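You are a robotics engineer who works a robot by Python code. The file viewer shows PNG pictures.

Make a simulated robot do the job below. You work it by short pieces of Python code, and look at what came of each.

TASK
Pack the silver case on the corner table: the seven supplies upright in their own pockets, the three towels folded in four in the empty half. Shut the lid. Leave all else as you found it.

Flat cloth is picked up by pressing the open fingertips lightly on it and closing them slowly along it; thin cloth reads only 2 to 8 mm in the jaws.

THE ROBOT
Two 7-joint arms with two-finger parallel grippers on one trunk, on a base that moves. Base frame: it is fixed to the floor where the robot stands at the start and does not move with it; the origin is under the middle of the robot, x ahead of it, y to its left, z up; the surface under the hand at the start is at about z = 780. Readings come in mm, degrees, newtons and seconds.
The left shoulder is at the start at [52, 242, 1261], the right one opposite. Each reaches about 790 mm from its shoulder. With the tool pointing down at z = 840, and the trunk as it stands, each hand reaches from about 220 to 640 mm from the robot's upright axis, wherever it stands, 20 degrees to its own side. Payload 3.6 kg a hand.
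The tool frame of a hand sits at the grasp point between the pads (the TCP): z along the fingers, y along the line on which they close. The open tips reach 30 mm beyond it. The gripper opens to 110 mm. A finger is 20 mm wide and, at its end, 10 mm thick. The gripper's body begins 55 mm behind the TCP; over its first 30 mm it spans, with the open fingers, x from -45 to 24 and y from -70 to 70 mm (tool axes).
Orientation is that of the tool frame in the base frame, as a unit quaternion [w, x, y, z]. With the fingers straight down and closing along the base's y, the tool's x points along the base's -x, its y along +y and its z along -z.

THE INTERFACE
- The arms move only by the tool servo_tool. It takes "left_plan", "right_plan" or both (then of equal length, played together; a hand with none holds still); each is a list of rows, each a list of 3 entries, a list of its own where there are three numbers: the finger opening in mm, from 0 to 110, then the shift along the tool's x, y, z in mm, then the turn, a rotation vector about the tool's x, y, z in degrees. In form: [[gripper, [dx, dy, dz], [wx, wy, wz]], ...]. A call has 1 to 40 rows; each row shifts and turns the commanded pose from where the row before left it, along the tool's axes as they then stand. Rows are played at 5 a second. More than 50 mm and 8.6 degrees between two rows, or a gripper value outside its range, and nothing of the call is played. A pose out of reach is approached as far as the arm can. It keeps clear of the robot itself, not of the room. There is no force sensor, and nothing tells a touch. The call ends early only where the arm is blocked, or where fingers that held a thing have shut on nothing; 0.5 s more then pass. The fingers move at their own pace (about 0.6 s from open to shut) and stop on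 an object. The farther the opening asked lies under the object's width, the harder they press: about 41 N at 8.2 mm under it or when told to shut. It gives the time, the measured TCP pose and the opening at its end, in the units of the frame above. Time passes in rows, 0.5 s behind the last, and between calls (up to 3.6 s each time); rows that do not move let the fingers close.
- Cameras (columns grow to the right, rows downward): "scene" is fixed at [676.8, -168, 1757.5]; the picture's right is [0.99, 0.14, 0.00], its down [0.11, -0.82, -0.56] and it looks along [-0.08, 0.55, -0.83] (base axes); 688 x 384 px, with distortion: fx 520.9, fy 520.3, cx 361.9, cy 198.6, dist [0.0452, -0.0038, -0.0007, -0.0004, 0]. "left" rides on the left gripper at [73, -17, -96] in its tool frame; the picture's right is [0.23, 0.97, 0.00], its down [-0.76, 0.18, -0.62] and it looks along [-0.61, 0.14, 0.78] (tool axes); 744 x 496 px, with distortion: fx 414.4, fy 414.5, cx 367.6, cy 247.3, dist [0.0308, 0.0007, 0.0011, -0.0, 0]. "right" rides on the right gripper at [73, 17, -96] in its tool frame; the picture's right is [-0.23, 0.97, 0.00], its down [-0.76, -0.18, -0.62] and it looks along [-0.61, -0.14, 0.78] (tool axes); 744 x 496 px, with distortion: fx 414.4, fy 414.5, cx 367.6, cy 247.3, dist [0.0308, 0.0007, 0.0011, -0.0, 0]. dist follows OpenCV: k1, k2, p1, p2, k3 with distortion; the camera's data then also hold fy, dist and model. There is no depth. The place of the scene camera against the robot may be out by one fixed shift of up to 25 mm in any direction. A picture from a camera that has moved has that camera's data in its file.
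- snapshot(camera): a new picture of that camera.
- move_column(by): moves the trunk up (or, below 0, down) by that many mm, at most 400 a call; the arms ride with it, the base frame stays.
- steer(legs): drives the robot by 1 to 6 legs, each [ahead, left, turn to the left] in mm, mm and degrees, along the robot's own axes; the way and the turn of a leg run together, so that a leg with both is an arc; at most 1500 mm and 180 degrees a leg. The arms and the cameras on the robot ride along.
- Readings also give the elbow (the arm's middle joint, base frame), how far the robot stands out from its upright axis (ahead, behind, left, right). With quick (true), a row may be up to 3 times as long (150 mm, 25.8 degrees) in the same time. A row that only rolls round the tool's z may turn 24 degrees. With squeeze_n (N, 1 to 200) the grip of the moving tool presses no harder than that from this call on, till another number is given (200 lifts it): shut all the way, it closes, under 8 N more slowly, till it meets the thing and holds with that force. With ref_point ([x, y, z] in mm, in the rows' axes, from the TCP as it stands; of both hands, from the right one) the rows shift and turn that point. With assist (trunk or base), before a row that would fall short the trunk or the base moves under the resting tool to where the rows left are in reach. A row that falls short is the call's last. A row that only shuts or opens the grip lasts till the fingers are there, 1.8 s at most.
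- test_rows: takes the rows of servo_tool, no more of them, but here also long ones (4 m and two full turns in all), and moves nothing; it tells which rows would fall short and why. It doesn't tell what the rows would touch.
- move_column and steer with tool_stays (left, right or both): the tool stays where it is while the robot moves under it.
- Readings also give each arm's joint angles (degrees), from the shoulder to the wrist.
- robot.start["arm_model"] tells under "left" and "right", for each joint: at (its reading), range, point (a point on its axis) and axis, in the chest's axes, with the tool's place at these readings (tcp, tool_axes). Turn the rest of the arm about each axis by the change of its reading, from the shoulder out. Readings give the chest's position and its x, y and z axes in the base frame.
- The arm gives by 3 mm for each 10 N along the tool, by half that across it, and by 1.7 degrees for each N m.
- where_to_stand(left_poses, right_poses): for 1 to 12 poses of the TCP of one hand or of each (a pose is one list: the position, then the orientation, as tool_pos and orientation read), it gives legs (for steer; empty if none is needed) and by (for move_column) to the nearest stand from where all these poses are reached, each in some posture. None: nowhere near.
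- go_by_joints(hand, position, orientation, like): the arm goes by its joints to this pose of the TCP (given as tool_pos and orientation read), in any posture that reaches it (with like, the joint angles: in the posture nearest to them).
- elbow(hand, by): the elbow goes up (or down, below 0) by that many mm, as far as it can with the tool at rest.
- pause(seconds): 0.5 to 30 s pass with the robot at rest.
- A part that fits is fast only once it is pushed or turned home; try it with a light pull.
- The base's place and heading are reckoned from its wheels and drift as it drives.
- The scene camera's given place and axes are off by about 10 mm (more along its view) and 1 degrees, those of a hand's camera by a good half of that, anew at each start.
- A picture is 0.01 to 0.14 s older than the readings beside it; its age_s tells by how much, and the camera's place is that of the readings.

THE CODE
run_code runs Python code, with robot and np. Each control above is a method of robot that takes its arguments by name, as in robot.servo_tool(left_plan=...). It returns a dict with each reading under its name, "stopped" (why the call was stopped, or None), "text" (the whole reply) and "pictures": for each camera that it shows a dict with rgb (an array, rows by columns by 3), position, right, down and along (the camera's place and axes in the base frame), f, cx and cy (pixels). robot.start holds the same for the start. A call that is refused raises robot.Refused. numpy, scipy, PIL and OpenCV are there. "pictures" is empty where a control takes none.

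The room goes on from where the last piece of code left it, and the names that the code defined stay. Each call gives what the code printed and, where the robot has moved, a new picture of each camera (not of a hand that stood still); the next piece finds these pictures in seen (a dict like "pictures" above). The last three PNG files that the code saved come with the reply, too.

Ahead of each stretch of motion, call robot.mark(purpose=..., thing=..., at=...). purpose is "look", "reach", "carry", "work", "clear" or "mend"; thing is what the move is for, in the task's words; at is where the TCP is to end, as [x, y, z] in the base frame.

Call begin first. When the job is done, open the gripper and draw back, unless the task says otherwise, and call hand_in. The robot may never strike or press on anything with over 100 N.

Request:
begin()

```text
The code runs in /workdir/runs/start0.
time_s: 0.0
left_tool_pos: [299.9, 434.5, 1107.3]
left_orientation: [0.001, 0.002, 1.0, 0.002]
left_opening: 110.0
left_joint angles: [24.9, 113.1, -26.2, 128.2, 129.8, -87.0, 52.1]
left_elbow: [39.0, 533.8, 1374.1]
right_tool_pos: [345.7, 25.6, 1141.0]
right_orientation: [-0.001, -0.003, 1.0, 0.001]
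right_opening: 110.0
right_joint angles: [109.3, 9.4, -90.8, 107.2, -109.4, 105.6, -116.3]
right_elbow: [355.0, -264.0, 1338.1]
trunk travel left (down, up): [-376.0, 387.0]
robot x, y, heading: [1.3, 2.3, -0.0]
stands out: [420.0, 270.0, 610.0, 320.0]
chest position: [32.3, 0.3, 1262.9]
chest axes: [[0.9961, 0.0, -0.0882], [0.0, 1.0, -0.0002], [0.0882, 0.0002, 0.9961]]
at 0 s; pictures: scene, right, left
```

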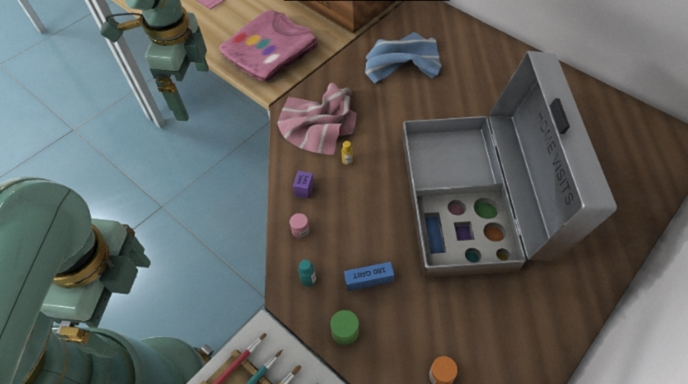

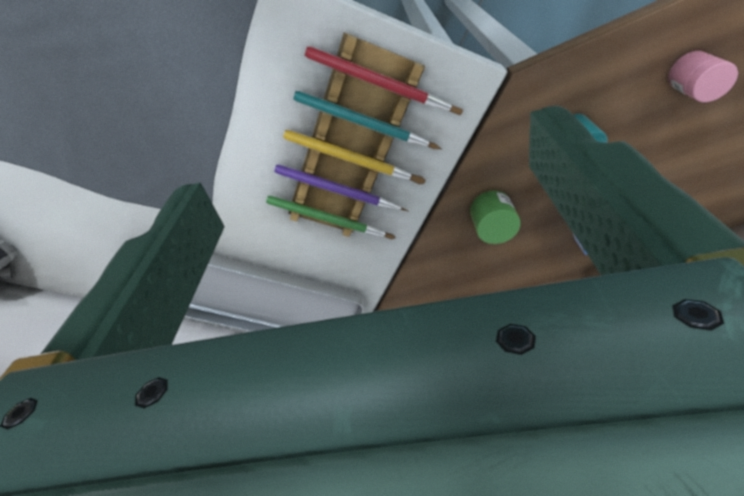

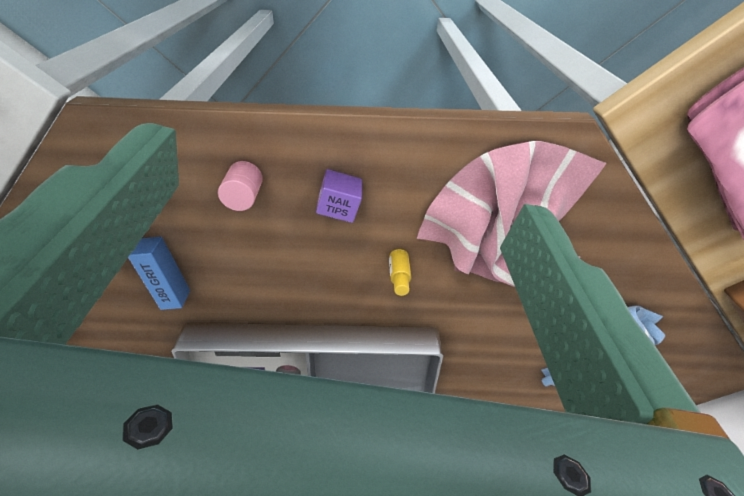

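```python
import json, cv2
from PIL import Image
print(robot.start.keys())
for k,v in robot.start.items():
    if k!='pictures': print(k, v)
for k,p in robot.start['pictures'].items():
    print(k,{a:b for a,b in p.items() if a!='rgb'})
def save(img,name,scale=1,crop=None):
    if crop: img=img[crop[1]:crop[3],crop[0]:crop[2]]
    img=cv2.resize(img,None,fx=scale,fy=scale,interpolation=cv2.INTER_CUBIC)
    Image.fromarray(img).save(name)
save(robot.start['pictures']['scene']['rgb'],'s.png',2.5)
print([m for m in dir(robot) if not m.startswith('_')])
```

```text
dict_keys(['stopped', 'text', 'time_s', 'left_tool_pos', 'left_orientation', 'left_opening', 'left_joint angles', 'left_elbow', 'right_tool_pos', 'right_orientation', 'right_opening', 'right_joint angles', 'right_elbow', 'trunk travel left (down, up)', 'robot x, y, heading', 'stands out', 'chest position', 'chest axes', 'pictures', 'arm_model'])
stopped None
text time_s: 0.0
left_tool_pos: [299.9, 434.5, 1107.3]
left_orientation: [0.001, 0.002, 1.0, 0.002]
left_opening: 110.0
left_joint angles: [24.9, 113.1, -26.2, 128.2, 129.8, -87.0, 52.1]
left_elbow: [39.0, 533.8, 1374.1]
right_tool_pos: [345.7, 25.6, 1141.0]
right_orientation: [-0.001, -0.003, 1.0, 0.001]
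right_opening: 110.0
right_joint angles: [109.3, 9.4, -90.8, 107.2, -109.4, 105.6, -116.3]
right_elbow: [355.0, -264.0, 1338.1]
trunk travel left (down, up): [-376.0, 387.0]
robot x, y, heading: [1.3, 2.3, -0.0]
stands out: [420.0, 270.0, 610.0, 320.0]
chest position: [32.3, 0.3, 1262.9]
chest axes: [[0.9961, 0.0, -0.0882], [0.0, 1.0, -0.0002], [0.0882, 0.0002, 0.9961]]
time_s 0.0
left_tool_pos [299.9, 434.5, 1107.3]
left_orientation [0.001, 0.002, 1.0, 0.002]
left_opening 110.0
left_joint angles [24.9, 113.1, -26.2, 128.2, 129.8, -87.0, 52.1]
left_elbow [39.0, 533.8, 1374.1]
right_tool_pos [345.7, 25.6, 1141.0]
right_orientation [-0.001, -0.003, 1.0, 0.001]
right_opening 110.0
right_joint angles [109.3, 9.4, -90.8, 107.2, -109.4, 105.6, -116.3]
right_elbow [355.0, -264.0, 1338.1]
trunk travel left (down, up) [-376.0, 387.0]
robot x, y, heading [1.3, 2.3, -0.0]
stands out [420.0, 270.0, 610.0, 320.0]
chest position [32.3, 0.3, 1262.9]
chest axes [[0.9961, 0.0, -0.0882], [0.0, 1.0, -0.0002], [0.0882, 0.0002, 0.9961]]
arm_model {'left': {'at': [24.87, 113.15, -26.23, 128.2, 129.76, -86.95, 52.06], 'range': [[-66.0, 170.0], [-23.0, 147.0], [-147.0, 147.0], [2.0, 144.0], [-164.0, 164.0], [-164.0, 164.0], [-172.0, 172.0]], 'point': [[19.5, 173.4, 0.3], [19.5, 241.4, 0.3], [4.0, 327.5, 33.7], [-3.4, 533.4, 111.9], [91.3, 517.8, 100.5], [262.9, 433.2, 58.7], [267.9, 433.4, 3.9]], 'axis': [[0.0, -1.0, -0.0002], [0.9071, -0.0001, 0.4209], [0.1655, -0.9194, -0.3568], [-0.0538, 0.3528, -0.9341], [-0.8762, 0.432, 0.2136], [-0.7273, -0.5319, 0.4338], [-0.0904, -0.0045, 0.9959]], 'slides': [False, False, False, False, False, False, False], 'tcp': [280.1, 434.0, -130.6], 'tool_axes': [[-0.9959, 0.0041, -0.0904], [0.0037, 1.0, 0.0048], [0.0904, 0.0045, -0.9959]]}, 'right': {'at': [109.29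, 9.45, -90.8, 107.22, -109.38, 105.64, -116.34], 'range': [[-66.0, 170.0], [-23.0, 147.0], [-147.0, 147.0], [2.0, 144.0], [-164.0, 164.0], [-164.0, 164.0], [-172.0, 172.0]], 'point': [[19.5, -173.9, 0.2], [19.5, -242.0, 0.2], [106.6, -257.3, 30.7], [314.6, -264.4, 103.2], [330.5, -169.2, 107.3], [306.4, 24.8, 96.2], [311.1, 24.9, 41.4]], 'axis': [[0.0, -1.0, -0.0002], [0.3308, 0.0002, -0.9437], [0.9309, -0.1642, 0.3263], [-0.3286, 0.0136, 0.9444], [-0.1233, 0.9907, -0.0572], [-0.7321, 0.3812, -0.5645], [0.0859, 0.0017, -0.9963]], 'slides': [False, False, False, False, False, False, False], 'tcp': [322.7, 25.2, -93.1], 'tool_axes': [[-0.9963, -0.005, -0.0859], [-0.0051, 1.0, 0.0013], [0.0859, 0.0017, -0.9963]]}}
scene {'position': array([ 676.8, -168. , 1757.5]), 'right': array([0.9908, 0.1355, 0.    ]), 'down': array([ 0.1125, -0.8226, -0.5574]), 'along': array([-0.0755,  0.5523, -0.8302]), 'f': 520.9, 'cx': 361.9, 'cy': 198.6, 'fy': 520.3, 'dist': array([ 0.0452, -0.0038, -0.0007, -0.0004,  0.    ]), 'model': 'radial', 'age_s': 0.117}
right {'position': array([ 273.1,   42.3, 1237.1]), 'right': array([ 2.236e-01,  9.747e-01, -5.000e-04]), 'down': array([ 0.7641, -0.1749,  0.6209]), 'along': array([ 0.6051, -0.1392, -0.7839]), 'f': 414.4, 'cx': 367.6, 'cy': 247.3, 'fy': 414.5, 'dist': array([ 0.0308,  0.0007,  0.0011, -0.    ,  0.    ]), 'model': 'radial', 'age_s': 0.035}
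left {'position': array([ 226.4,  417.8, 1203.5]), 'right': array([-0.2217,  0.9751,  0.0026]), 'down': array([0.7616, 0.1715, 0.6249]), 'along': array([ 0.6089,  0.1405, -0.7807]), 'f': 414.4, 'cx': 367.6, 'cy': 247.3, 'fy': 414.5, 'dist': array([ 0.0308,  0.0007,  0.0011, -0.    ,  0.    ]), 'model': 'radial', 'age_s': 0.045}
['Refused', 'start']
at 0 s; pictures: s.png
```

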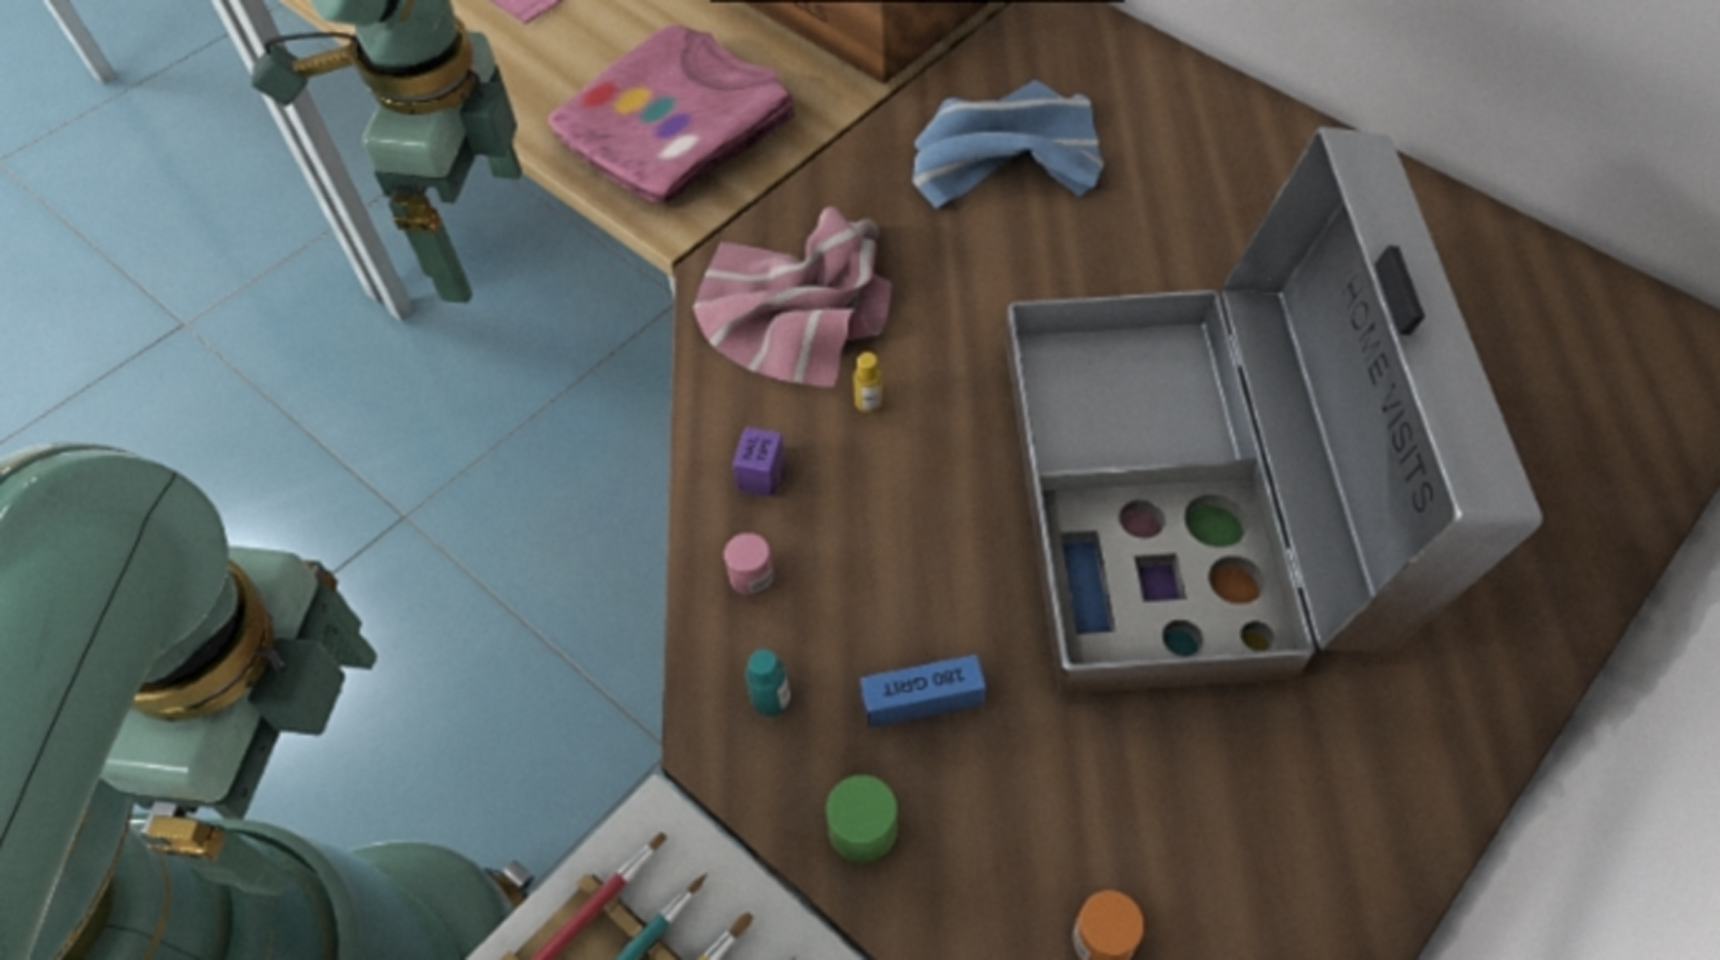

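```python
def ray(p,u,v):
    K=np.array([[p['f'],0,p['cx']],[0,p.get('fy',p['f']),p['cy']],[0,0,1]])
    x,y=cv2.undistortPoints(np.array([[[u,v]]],float),K,np.array(p['dist'],float))[0,0]
    d=x*np.array(p['right'])+y*np.array(p['down'])+np.array(p['along'])
    return np.array(p['position'],float),d/np.linalg.norm(d)
def onz(p,u,v,z=780):
    o,d=ray(p,u,v); return o+d*(z-o[2])/d[2]
def proj(p,X):
    X=np.atleast_2d(np.array(X,float))-p['position']
    c=np.stack([X@p['right'],X@p['down'],X@p['along']],1)
    K=np.array([[p['f'],0,p['cx']],[0,p.get('fy',p['f']),p['cy']],[0,0,1]])
    return cv2.projectPoints(c,np.zeros(3),np.zeros(3),K,np.array(p['dist'],float))[0][:,0]
def tri(obs):
    A=np.zeros((3,3));b=np.zeros(3);rs=[]
    for p,u,v in obs:
        o,d=ray(p,u,v);M=np.eye(3)-np.outer(d,d);A+=M;b+=M@o;rs.append((o,M))
    X=np.linalg.solve(A,b)
    return X,[float(np.linalg.norm(M@(X-o))) for o,M in rs]
np.set_printoptions(precision=1,suppress=True,linewidth=150)
P0=robot.start['pictures'];S=P0['scene'];L=P0['left'];R=P0['right']
def ortho(p,z,x0,x1,y0,y1,s=1.0):
    # picture up = +x, picture left = +y
    xs=np.arange(x1,x0,-1/s);ys=np.arange(y1,y0,-1/s)
    XX,YY=np.meshgrid(xs,ys,indexing='ij')
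    pts=np.stack([XX.ravel(),YY.ravel(),np.full(XX.size,z)],1)
    X=pts-p['position'];c=np.stack([X@p['right'],X@p['down'],X@p['along']],1)
    a=c[:,0]/c[:,2];b=c[:,1]/c[:,2];r2=a*a+b*b;k1,k2,p1,p2,k3=p['dist']
    rad=1+k1*r2+k2*r2*r2
    u=p['f']*(a*rad+2*p1*a*b+p2*(r2+2*a*a))+p['cx'];v=p.get('fy',p['f'])*(b*rad+p1*(r2+2*b*b)+2*p2*a*b)+p['cy']
    bad=(c[:,2]<=0)|(r2>3);u[bad]=-10
    return cv2.remap(p['rgb'],u.reshape(XX.shape).astype('f4'),v.reshape(XX.shape).astype('f4'),cv2.INTER_CUBIC)
def grid(img,x0,x1,y0,y1,s,step=100):
    img=img.copy()
    for x in range(int(np.ceil(x0/step)*step),int(x1),step):
        r=int((x1-x)*s);cv2.line(img,(0,r),(img.shape[1],r),(255,255,0),1);cv2.putText(img,str(x),(2,r-2),0,0.45,(255,255,255),1)
    for y in range(int(np.ceil(y0/step)*step),int(y1),step):
        c=int((y1-y)*s);cv2.line(img,(c,0),(c,img.shape[0]),(255,255,0),1);cv2.putText(img,str(y),(c+2,12),0,0.45,(255,255,255),1)
    return img
def osave(p,name,z=780,x0=100,x1=1400,y0=-500,y1=1200,s=0.8,step=100):
    Image.fromarray(grid(ortho(p,z,x0,x1,y0,y1,s),x0,x1,y0,y1,s,step)).save(name)
osave(S,'a.png');osave(L,'b.png');osave(R,'c.png',y0=-900,y1=800)
print(tri([(S,269,106),(L,596,111)]),tri([(S,265,308),(L,70,97),(R,510,69)]))
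print(tri([(S,299.5,220),(L,237,192),(R,715,82)]))
```

```text
(array([327.3, 673.7, 822.7]), [15.750500692346767, 15.750500692346874]) (array([430.4, 172.8, 792.7]), [20.861569117684745, 4.091521403097235, 17.384410003754304])
(array([470.8, 345.1, 840. ]), [23.774795849647685, 6.843942595284185, 18.112852376611457])
at 0 s; pictures: a.png, b.png, c.png
```

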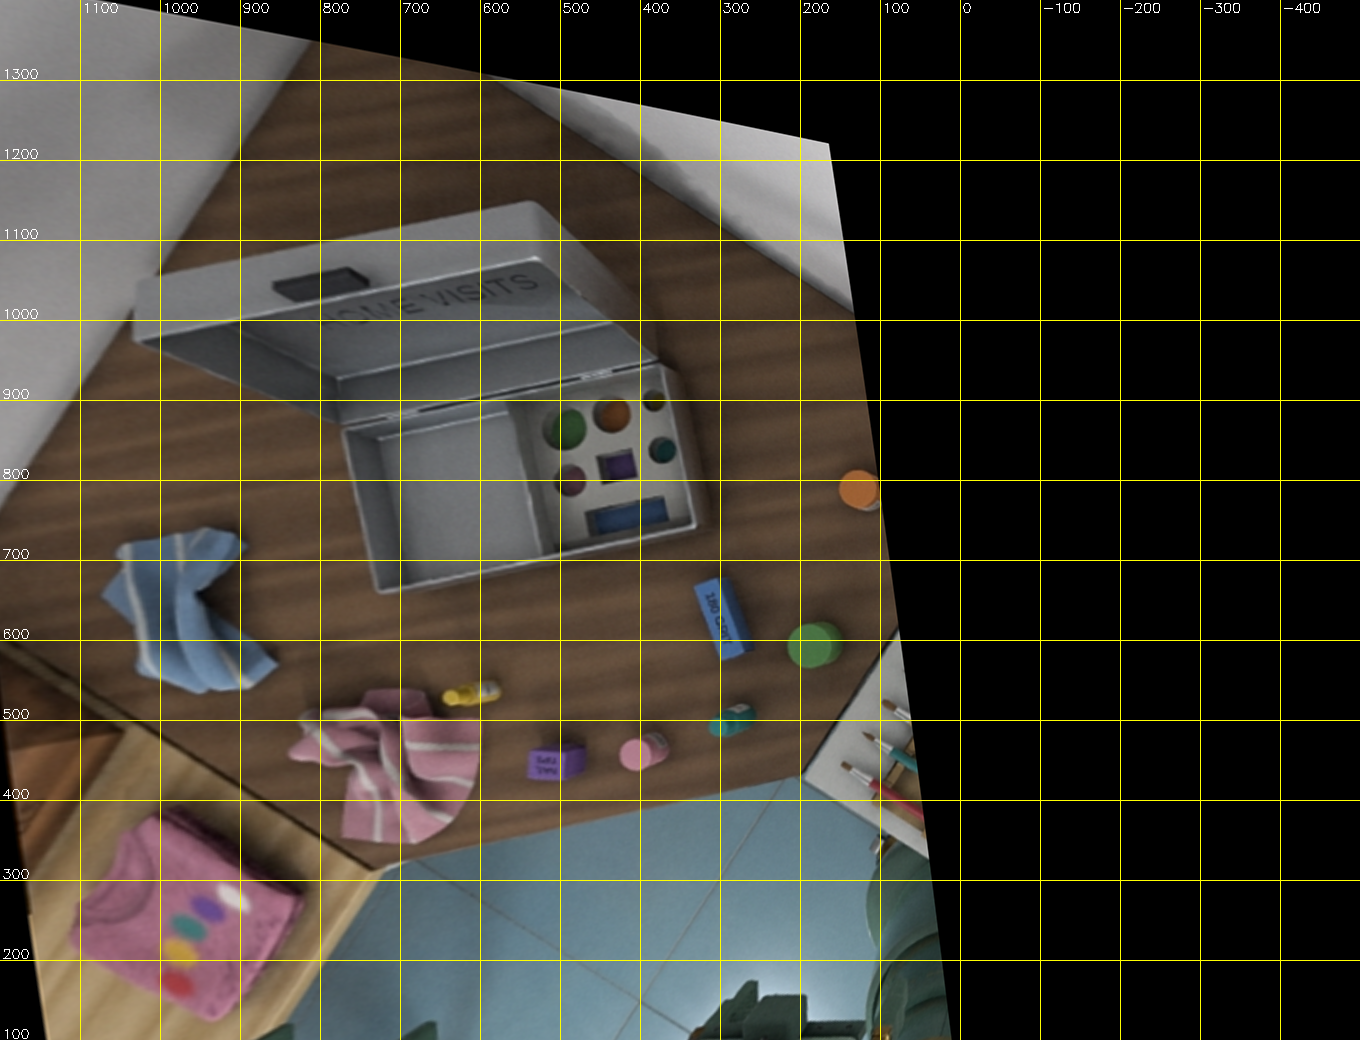

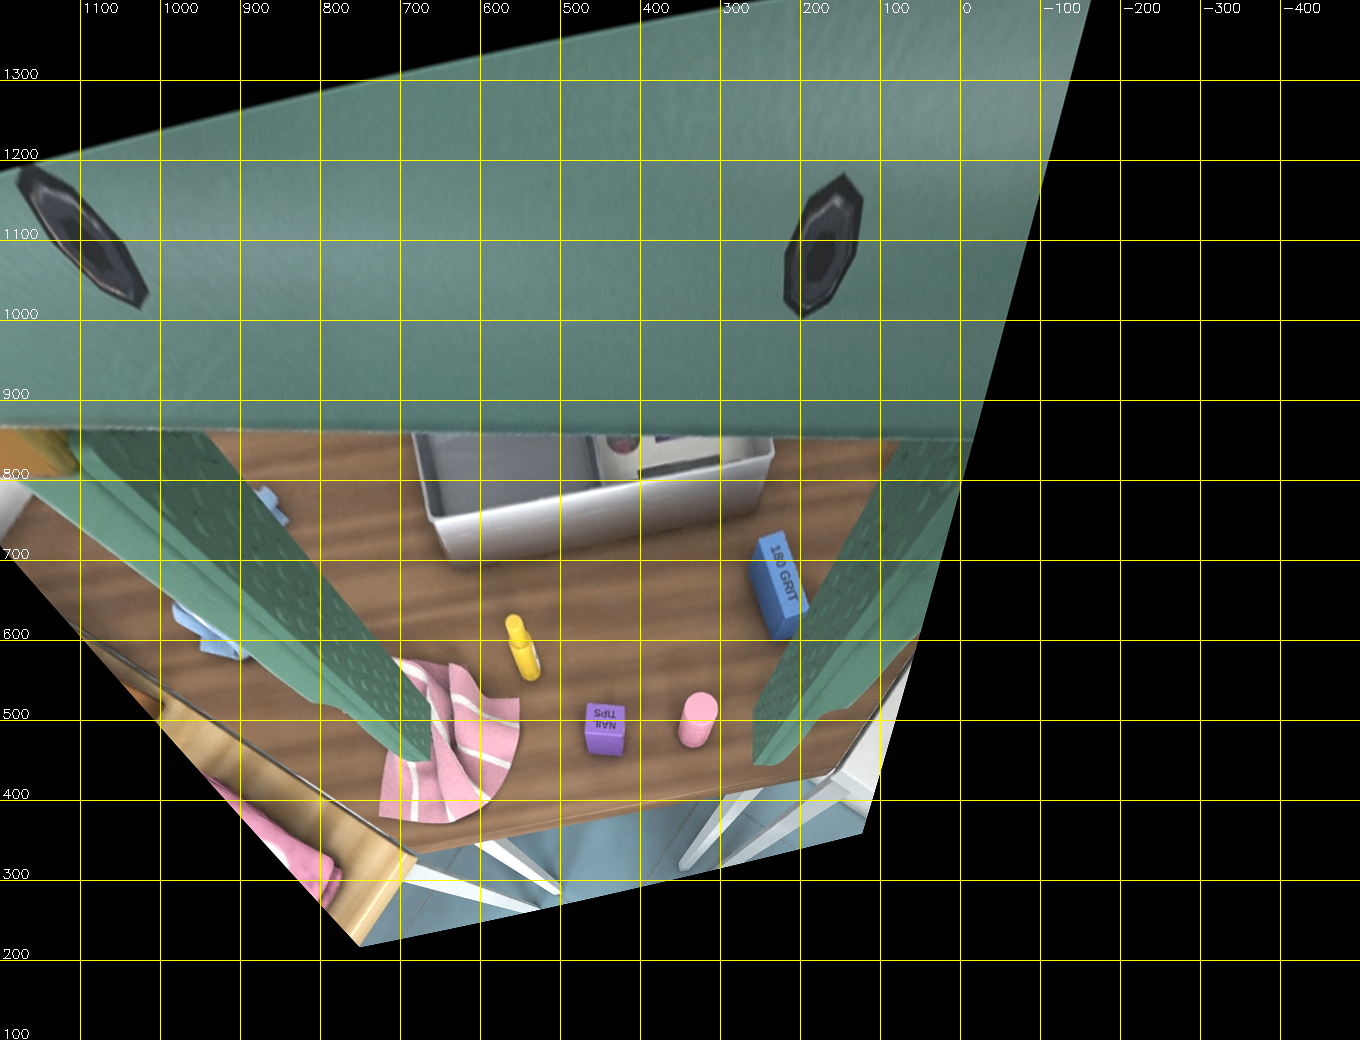

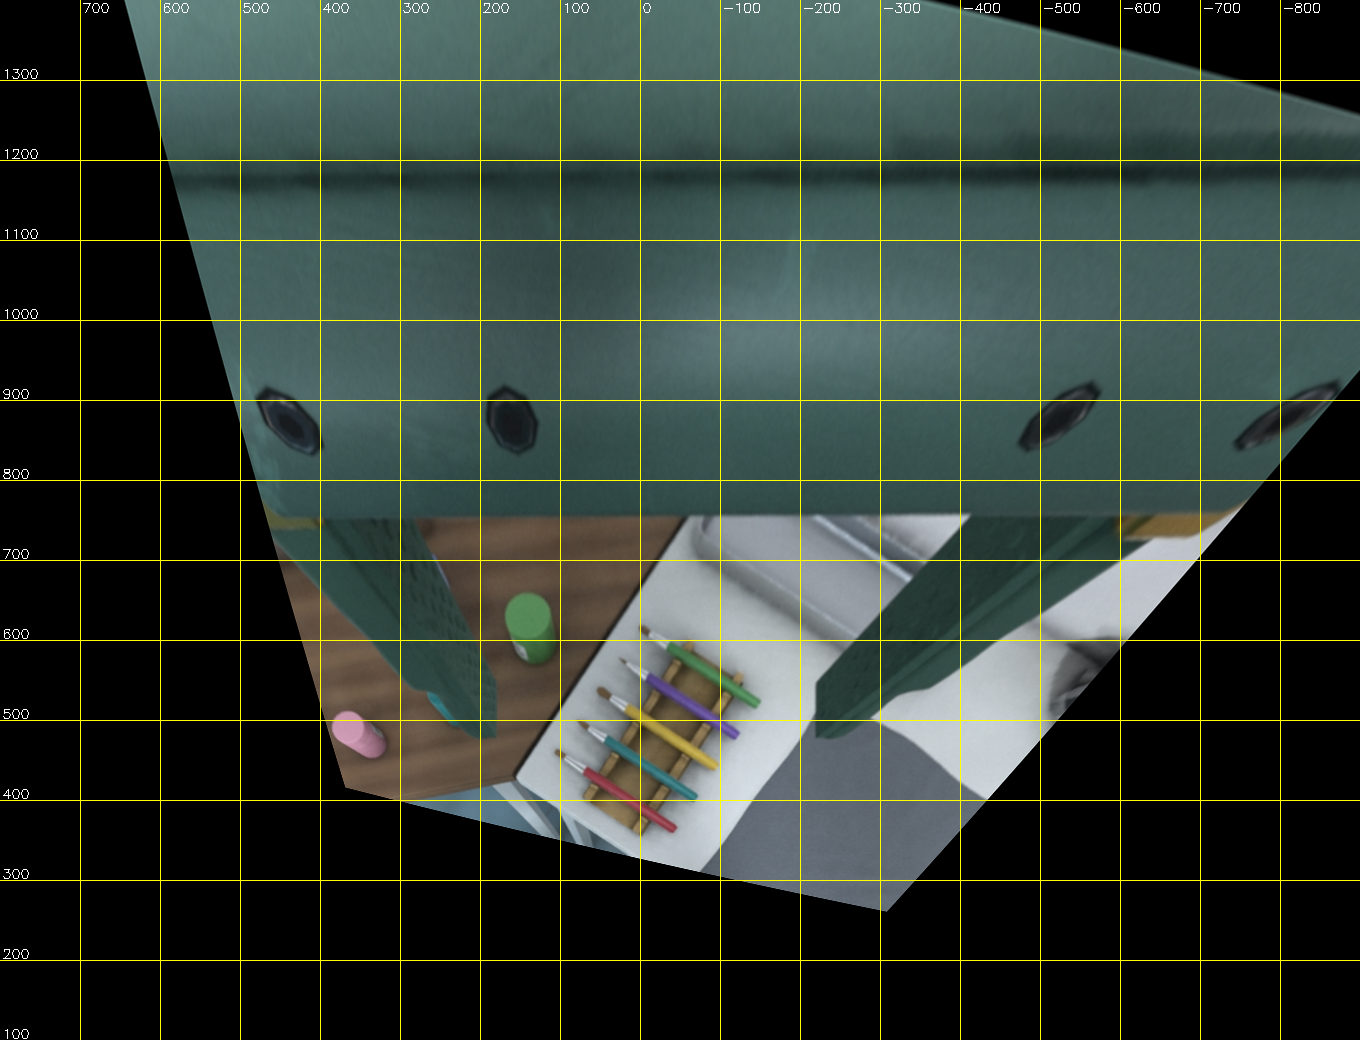

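```python
from scipy.spatial.transform import Rotation as Rot, Slerp
def q2R(q): return Rot.from_quat([q[1],q[2],q[3],q[0]])
def R2q(r):
    x,y,z,w=r.as_quat(); return [float(w),float(x),float(y),float(z)]
DOWN=Rot.from_matrix(np.diag([-1.,1,-1]))
def ori(yaw=0,pitch=0,roll=0):
    # yaw about base z; pitch>0 leans fingers forward (away from robot) ; roll about heading axis
    return Rot.from_euler('z',yaw,degrees=True)*Rot.from_euler('x',roll,degrees=True)*Rot.from_euler('y',-pitch,degrees=True)*DOWN
def pose(p,r): return [float(a) for a in p]+R2q(r)
for pts in ([[900,330,880],[900,330,950],[480,330,815],[780,110,830]],):
    for h in ('left','right'):
        try:
            r=robot.where_to_stand(**{h+'_poses':[pose(p,ori(10)) for p in pts]})
            print(h,r['text'])
        except Exception as e: print(h,e)
r=robot.where_to_stand(right_poses=[pose([900,330,880],ori(10))],left_poses=[pose([850,560,880],ori(10))]);print(r['text'])
osave(S,'a.png',z=200,x0=-500,x1=700,y0=-100,y1=1400,s=0.7)
save(L['rgb'],'b.png',2);save(R['rgb'],'c.png',2)
```

```text
left legs: [[225.0, 375.0, 0.0], [0.0, 0.0, -90.0]]
by: 0.0
right legs: [[225.0, 375.0, 0.0], [0.0, 0.0, 60.0]]
by: 0.0
legs: None
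by: None
at 0 s; pictures: scene, a.png, b.png, c.png
```

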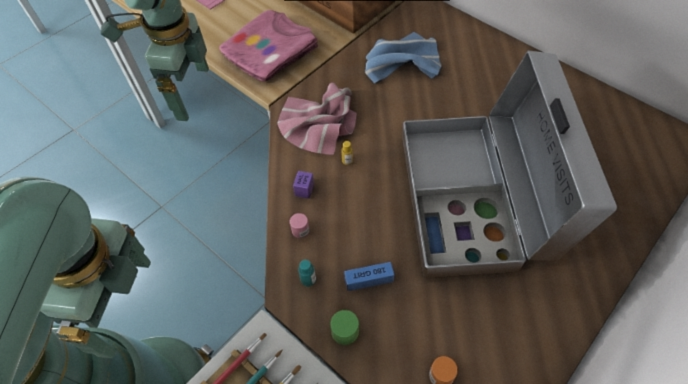

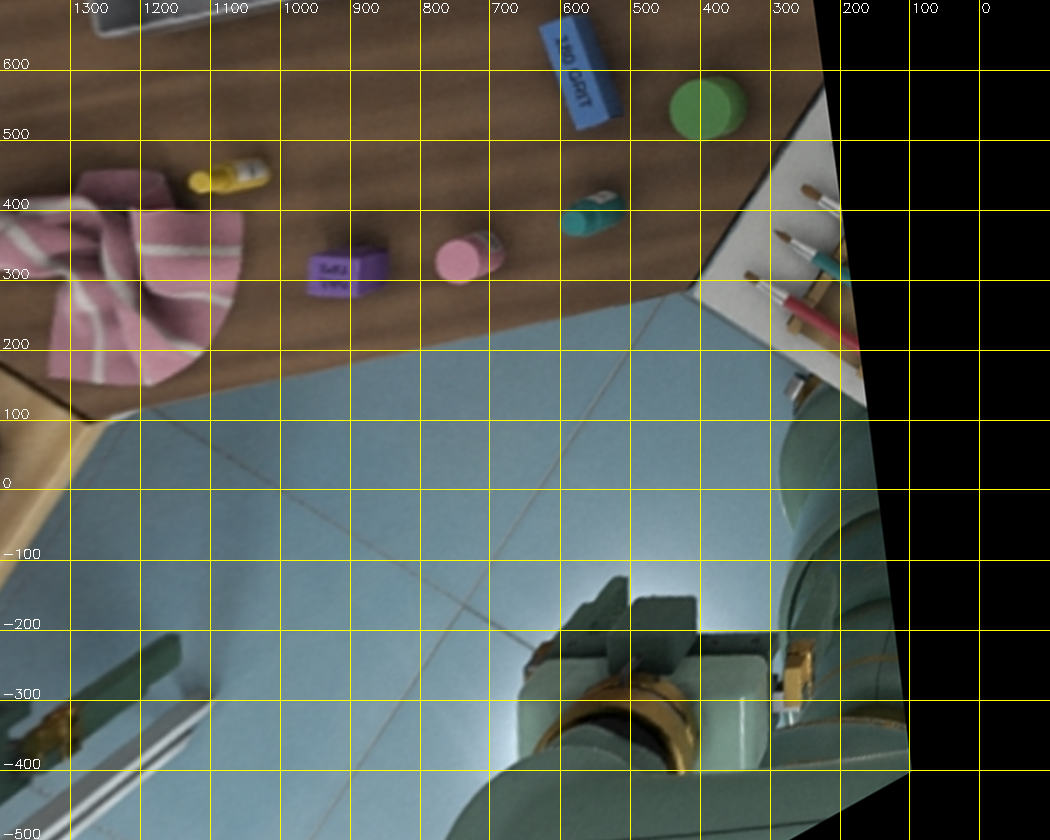

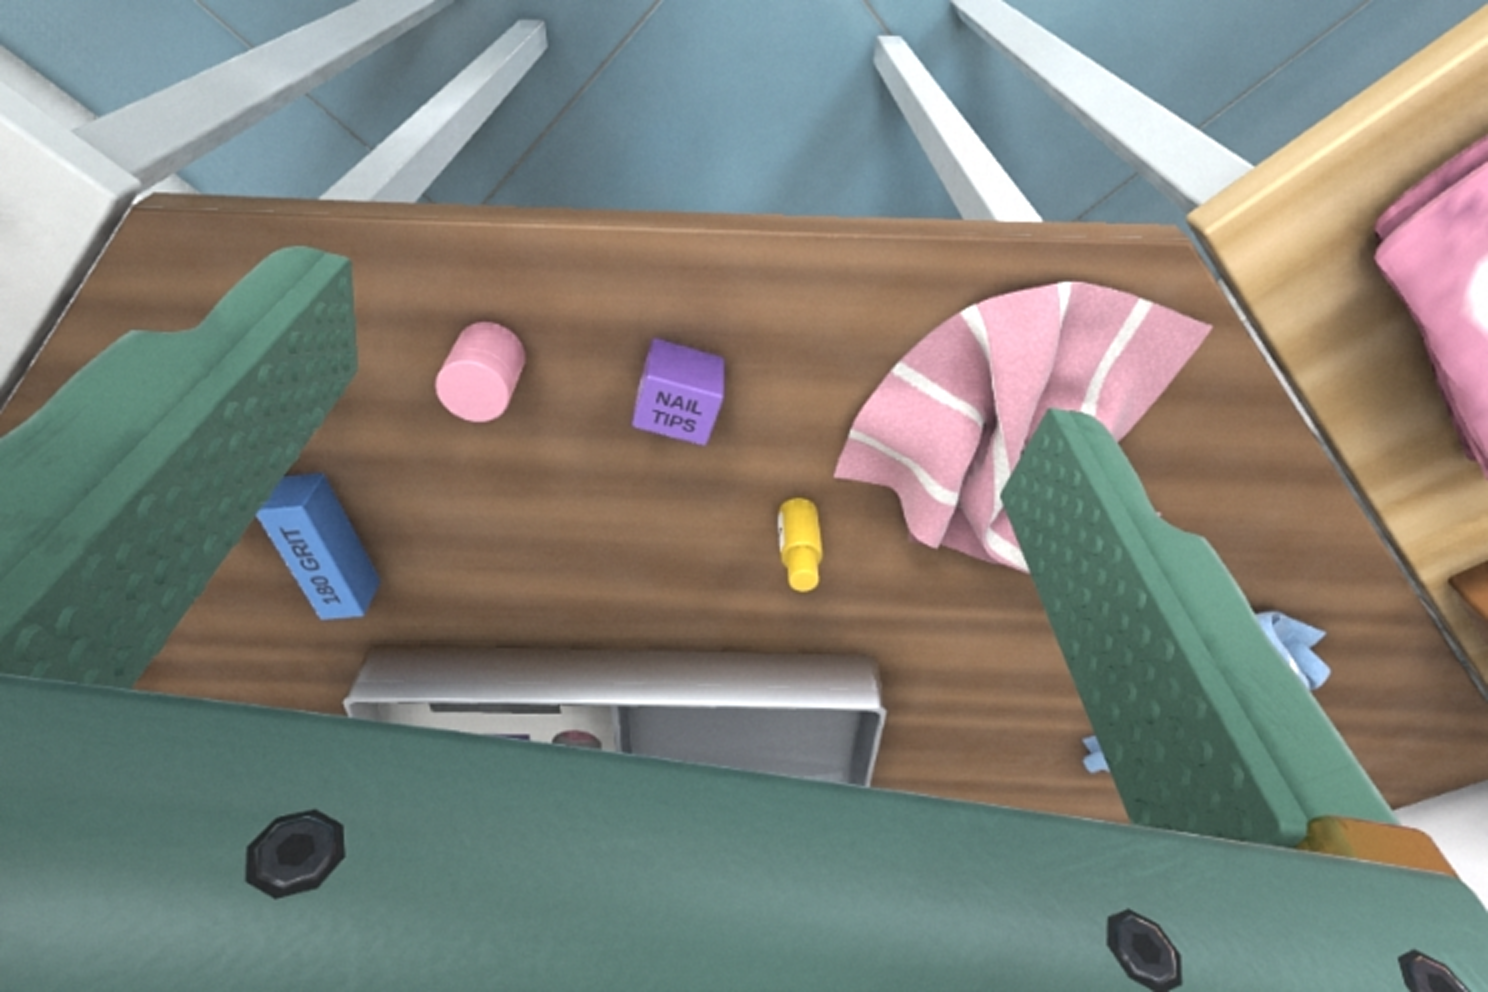

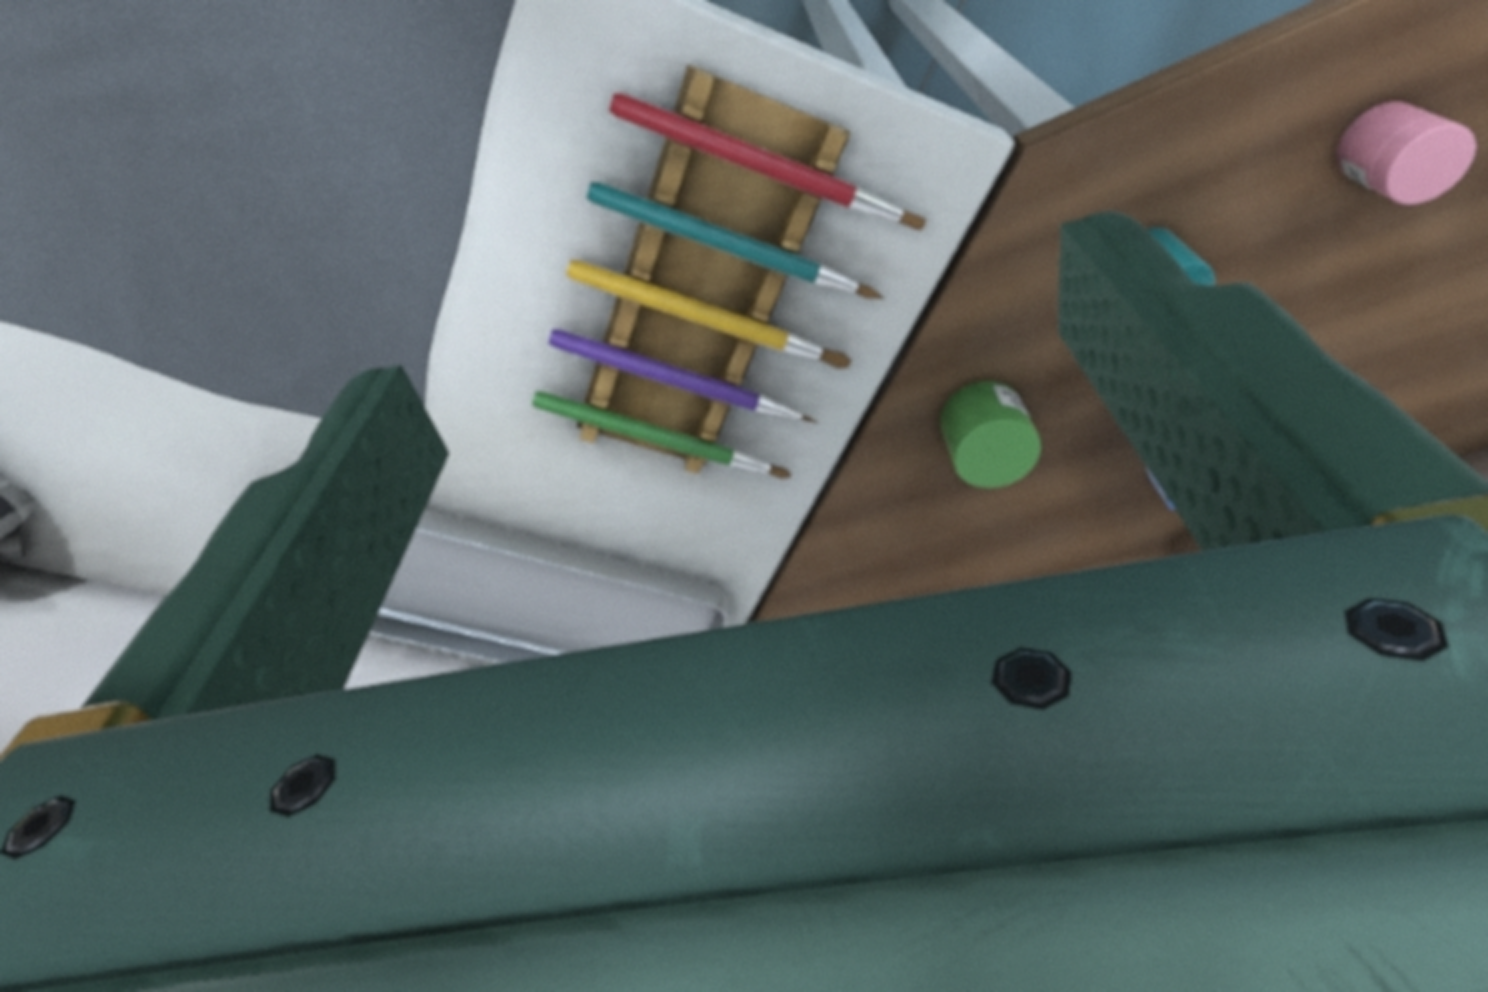

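```python
ST=dict(robot.start)
def cur(h): return np.array(ST[h+'_tool_pos'],float), q2R(ST[h+'_orientation'])
def rows_to(p0,r0,p1,r1,g,n):
    rows=[];sl=Slerp([0,1],Rot.concatenate([r0,r1]));pp,rp=p0,r0
    for i in range(1,n+1):
        t=i/n;p=p0+(np.array(p1)-p0)*t;r=sl(t)
        rows.append([float(g),[float(a) for a in rp.inv().apply(p-pp)],[float(a) for a in (rp.inv()*r).as_rotvec(degrees=True)]]);pp,rp=p,r
    return rows
for tgt,o in (([650,-242,850],ori(0)),([720,-242,850],ori(0)),([800,-242,850],ori(0)),([760,-242,850],ori(0,35)),([850,-242,850],ori(0,35))):
    p0,r0=cur('right')
    r=robot.test_rows(right_plan=rows_to(p0,r0,np.array(tgt,float),o,110,20))
    print(tgt,r['text'],'\n')
```

```text
[650, -242, 850] right hand would fall short: row 17, 18, 19, 20 (row 17: joint 7 at its end (1 is at the shoulder); short by 8.0 mm and 0.0 degrees; the last pose is in reach with the trunk moved by -150.0 mm; with assist the robot looks for a place from which the rows are in reach) 

[720, -242, 850] right hand would fall short: row 15, 16, 17, 18, 19, 20 (row 15: joint 7 at its end (1 is at the shoulder); short by 24.0 mm and 0.0 degrees; the last pose is in reach with the trunk moved by -300.0 mm; with assist the robot looks for a place from which the rows are in reach) 

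[800, -242, 850] right hand would fall short: row 13, 14, 15, 16, 17, 18, 19, 20 (row 13: joint 7 at its end (1 is at the shoulder); short by 32.0 mm and 1.0 degrees; no clear posture reaches the last pose from here; it does with the base 100.0 mm ahead and 0.0 to the left and the trunk moved by -300.0; with assist the robot looks for a place from which the rows are in reach) 

[760, -242, 850] right hand would fall short: row 18, 19, 20 (row 18: joint 7 at its end (1 is at the shoulder); short by 10.0 mm and 1.0 degrees; the last pose is in reach with the trunk moved by -200.0 mm; with assist the robot looks for a place from which the rows are in reach) 

[850, -242, 850] right hand would fall short: row 15, 16, 17, 18, 19, 20 (row 15: joint 7 at its end (1 is at the shoulder); short by 20.0 mm and 1.0 degrees; the last pose is in reach with the trunk moved by -350.0 mm; with assist the robot looks for a place from which the rows are in reach)
at 0 s; pictures: scene
```

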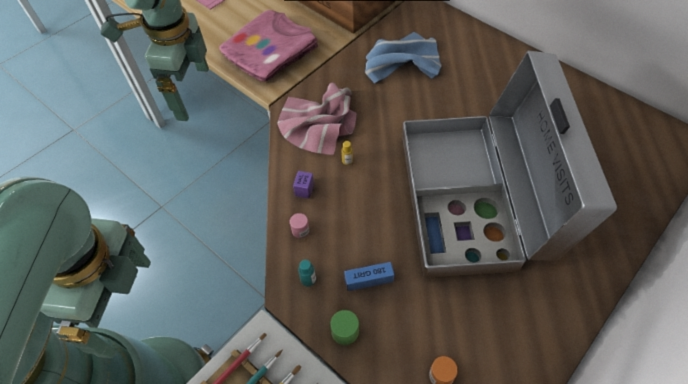

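```python
AM=robot.start['arm_model']
def rodr(a,t):
    K=np.array([[0,-a[2],a[1]],[a[2],0,-a[0]],[-a[1],a[0],0]]);return np.eye(3)+np.sin(t)*K+(1-np.cos(t))*K@K
MD={}
for h in AM:
    m=AM[h];ax=np.array(m['axis']);ax/=np.linalg.norm(ax,axis=1)[:,None]
    MD[h]=dict(at=np.array(m['at']),rng=np.array(m['range']),pt=np.array(m['point']),ax=ax,tcp=np.array(m['tcp']),Rt=Rot.from_matrix(np.array(m['tool_axes']).T).as_matrix())
def fk(h,q):
    m=MD[h];Rm=np.eye(3);t=np.zeros(3);pts=[];axs=[]
    for i in range(7):
        pts.append(Rm@m['pt'][i]+t);axs.append(Rm@m['ax'][i])
        Ri=rodr(m['ax'][i],np.radians(q[i]-m['at'][i]))
        t=t+Rm@(m['pt'][i]-Ri@m['pt'][i]);Rm=Rm@Ri
    return Rm@m['tcp']+t,Rm@m['Rt'],np.array(pts),np.array(axs)
def chest(st=None):
    st=st or ST
    return np.array(st['chest position'],float),Rot.from_matrix(np.array(st['chest axes']).T).as_matrix()
def ik(h,p,r,q0,ch=None,it=60,margin=4):
    c,Rc=ch or chest();pl=Rc.T@(np.array(p)-c);Rl=Rc.T@r.as_matrix();q=np.array(q0,float);rng=MD[h]['rng']
    for k in range(it):
        t,Rm,pts,axs=fk(h,q)
        e=np.r_[pl-t,200*Rot.from_matrix(Rl@Rm.T).as_rotvec()]
        if np.linalg.norm(e)<0.2:break
        J=np.vstack([np.cross(axs,t-pts).T,200*axs.T])
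        for _ in range(2):
            dq=np.degrees(J.T@np.linalg.solve(J@J.T+100*np.eye(6),e))
            lim=((q<=rng[:,0]+margin)&(dq<0))|((q>=rng[:,1]-margin)&(dq>0))
            if not lim.any():break
            J=J.copy();J[:,lim]=0
        dq*=min(1,15/max(1e-9,abs(dq).max()))
        q=np.clip(q+dq,rng[:,0]+margin,rng[:,1]-margin)
    return q,float(np.linalg.norm(e))
for h in MD:
    print(h,[round(float(np.linalg.norm(MD[h]['pt'][i+1]-MD[h]['pt'][i]))) for i in range(6)],np.linalg.norm(MD[h]['tcp']-MD[h]['pt'][6]))
rs=np.random.RandomState(0)
def allik(h,p,r,ch=None,n=30):
    out=[]
    for k in range(n):
        rng=MD[h]['rng'];q,e=ik(h,p,r,rs.uniform(rng[:,0],rng[:,1])*0.8,ch,it=100)
        if e<1: out.append(q)
    return out
for tgt,o in (([500,-100,850],ori(0)),([550,-242,850],ori(0,30))):
    for q in allik('right',tgt,o,n=20):
        c,Rc=chest();print(q,c+Rc@fk('right',q)[2][3])
    print()
```

```text
left [68, 94, 220, 97, 196, 55] 135.0535079144559
right [68, 94, 220, 97, 196, 55] 134.99962962912156
[ 32.7 -18.9  -0.6  72.1 119.1 125.6 142.1] [ 214.6 -140.5 1013.6]
[  32.9  -15.2   -5.9   72.1   34.5 -127.2   55.5] [ 217.8 -157.  1009.5]
[  91.1   10.6 -130.3   72.1  -95.2   58.3 -136.5] [ 360.5 -277.3 1221.4]
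[  42.7    7.1  -41.8   72.1   70.2 -120.5   77.8] [ 259.7 -261.  1027.8]
[  33.5  -11.4  -11.4   72.1   41.3 -128.1   60.3] [ 222.2 -174.4 1007.2]
[  71.3   18.6  -94.3   72.1 -133.5   85.8 -147.7] [ 330.  -313.5 1136.5]
[  33.   -14.2   -7.4   72.1   36.3 -127.5   56.8] [ 218.9 -161.7 1008.8]
[  60.9   17.8  -76.7   72.1 -151.5   98.4 -157.4] [ 308.7 -310.1 1095.6]
[  33.1  -13.6   -8.1   72.1   37.3 -127.6   57.5] [ 219.5 -164.1 1008.4]
[  32.8  -17.4   -2.8   72.1   30.4 -126.3   52.6] [ 215.8 -147.2 1011.8]
[ 35.7  -4.2 -22.1  72.  142.4 127.6 157.3] [ 233.4 -208.1 1008.3]
[ 32.7 -18.9  -0.6  72.  119.1 125.6 142.2] [ 214.6 -140.4 1013.6]
[  33.2  -13.3   -8.7   72.1   38.  -127.7   58. ] [ 219.9 -165.8 1008.2]
[  32.7  -18.    -1.9   72.1   29.3 -126.1   51.8] [ 215.3 -144.5 1012.5]

[  62.    41.9  -87.7   87.8 -160.    62.1 -132.9] [ 263.4 -428.5 1125.4]
[ 23.   11.9 -13.4  87.8  34.4 -87.4  38.8] [ 173.6 -299.2  978.5]
[ 28.6  24.9 -31.   87.8  42.5 -82.8  52.5] [ 190.5 -359.3 1006.3]
[  93.9   30.5 -139.1   87.9 -148.9   38.8  -91.7] [ 329.7 -383.7 1233.7]
[ 30.2  27.  -34.5  87.8  43.7 -81.6  54.8] [ 194.7 -368.6 1013.1]
[ 61.3  41.9 -86.6  87.8  53.4 -62.5  80.2] [ 262.  -428.4 1123.1]
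[ 22.1  -6.8   7.8  87.9  20.8 -88.2  18.1] [ 170.5 -208.4  973.3]
[  91.3   32.8 -134.2   87.9 -149.2   41.4  -97. ] [ 323.5 -393.1 1223.4]
[ 22.5  -9.2  10.5  87.9  18.9 -87.9  15.3] [ 171.7 -197.   975.4]
[ 44.2  38.  -60.2  87.8  50.1 -72.4  68.8] [ 228.1 -413.7 1067.7]
at 0 s; pictures: none, as the robot has not moved
```

```python
for uv in ((257,11),(273,10),(274,22),(437,19),(450,18),(437,31),(474,0),(226,0)):
    print(uv,onz(L,*uv,0))
for uv in ((161,127),(43,32)):
    print('S',uv,onz(S,*uv,0))
print(onz(L,70,97),onz(L,596,111))
save(S['rgb'],'a.png',5,(0,200,280,384))
osave(S,'b.png',z=0,x0=-500,x1=800,y0=0,y1=1800,s=0.6)
osave(L,'c.png',z=0,x0=0,x1=1000,y0=-400,y1=1400,s=0.6)
```

```text
(257, 11) [478.5 191.    0. ]
(273, 10) [467.1 230.1   0. ]
(274, 22) [493.5 234.7   0. ]
(437, 19) [393.8 641.7   0. ]
(450, 18) [384.5 673.5   0. ]
(437, 31) [420.  650.7   0. ]
(474, 0) [334.4 718.2   0. ]
(226, 0) [472.1 114.8   0. ]
S (161, 127) [-418.3 1259.8   -0. ]
S (43, 32) [-1212.8  1786.      0. ]
[434.3 161.7 780. ] [330.  683.2 780. ]
at 0 s; pictures: a.png, b.png, c.png
```

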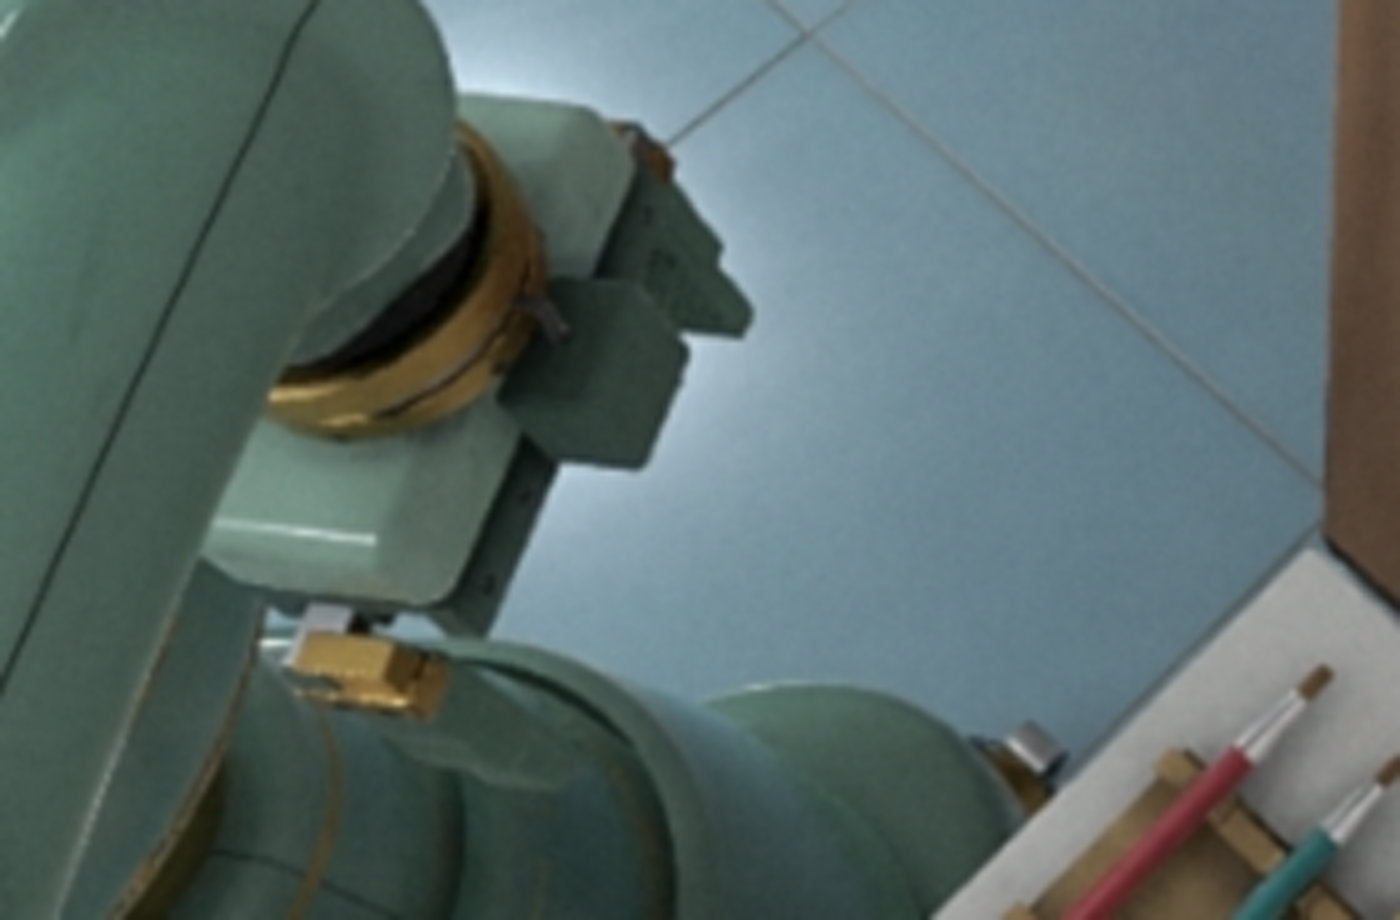

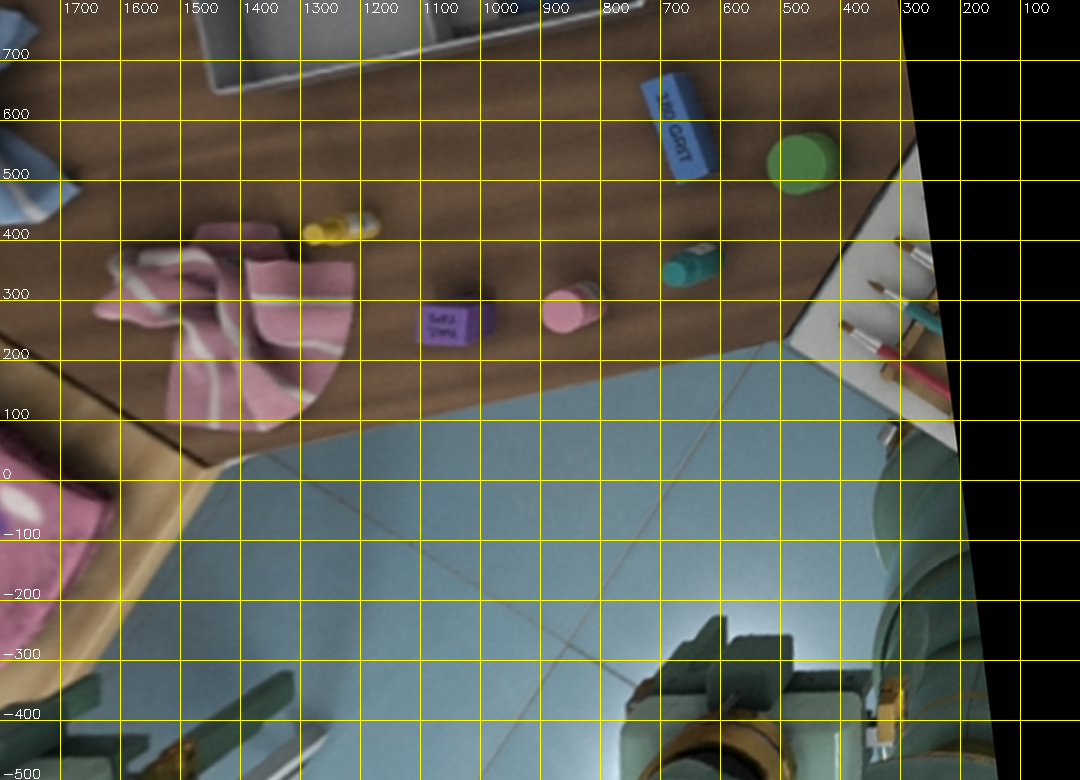

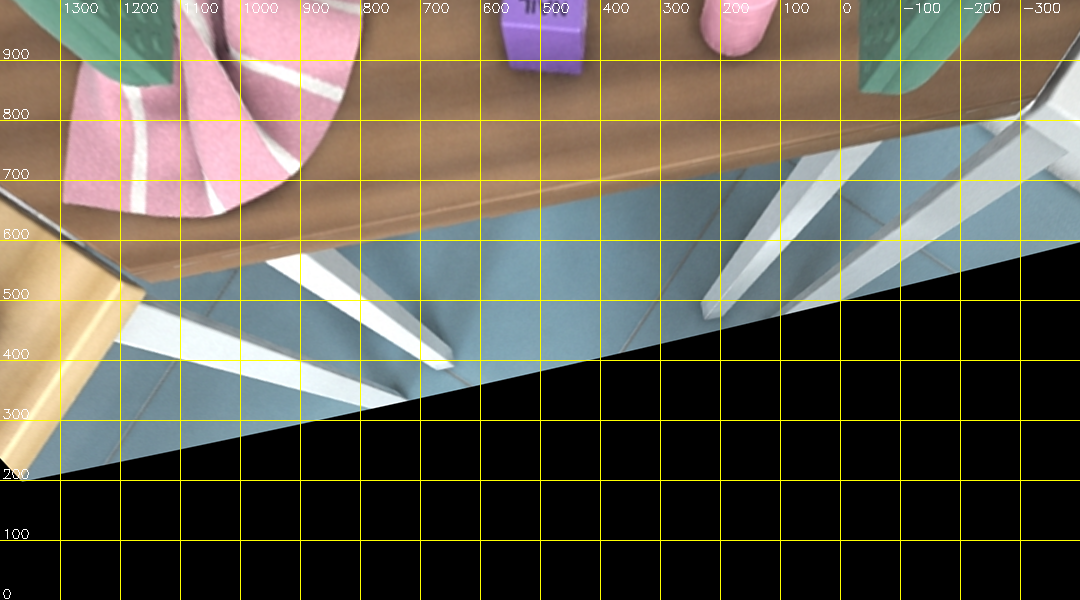

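```python
im=S['rgb'].astype(float);im=(255*(im/255)**0.7).astype('u1')
save(im,'a.png',5,(170,0,480,90))
save(im,'b.png',7,(400,170,560,300))
save(L['rgb'],'c.png',5,(560,60,744,430))
```

```text
at 0 s; pictures: a.png, b.png, c.png
```

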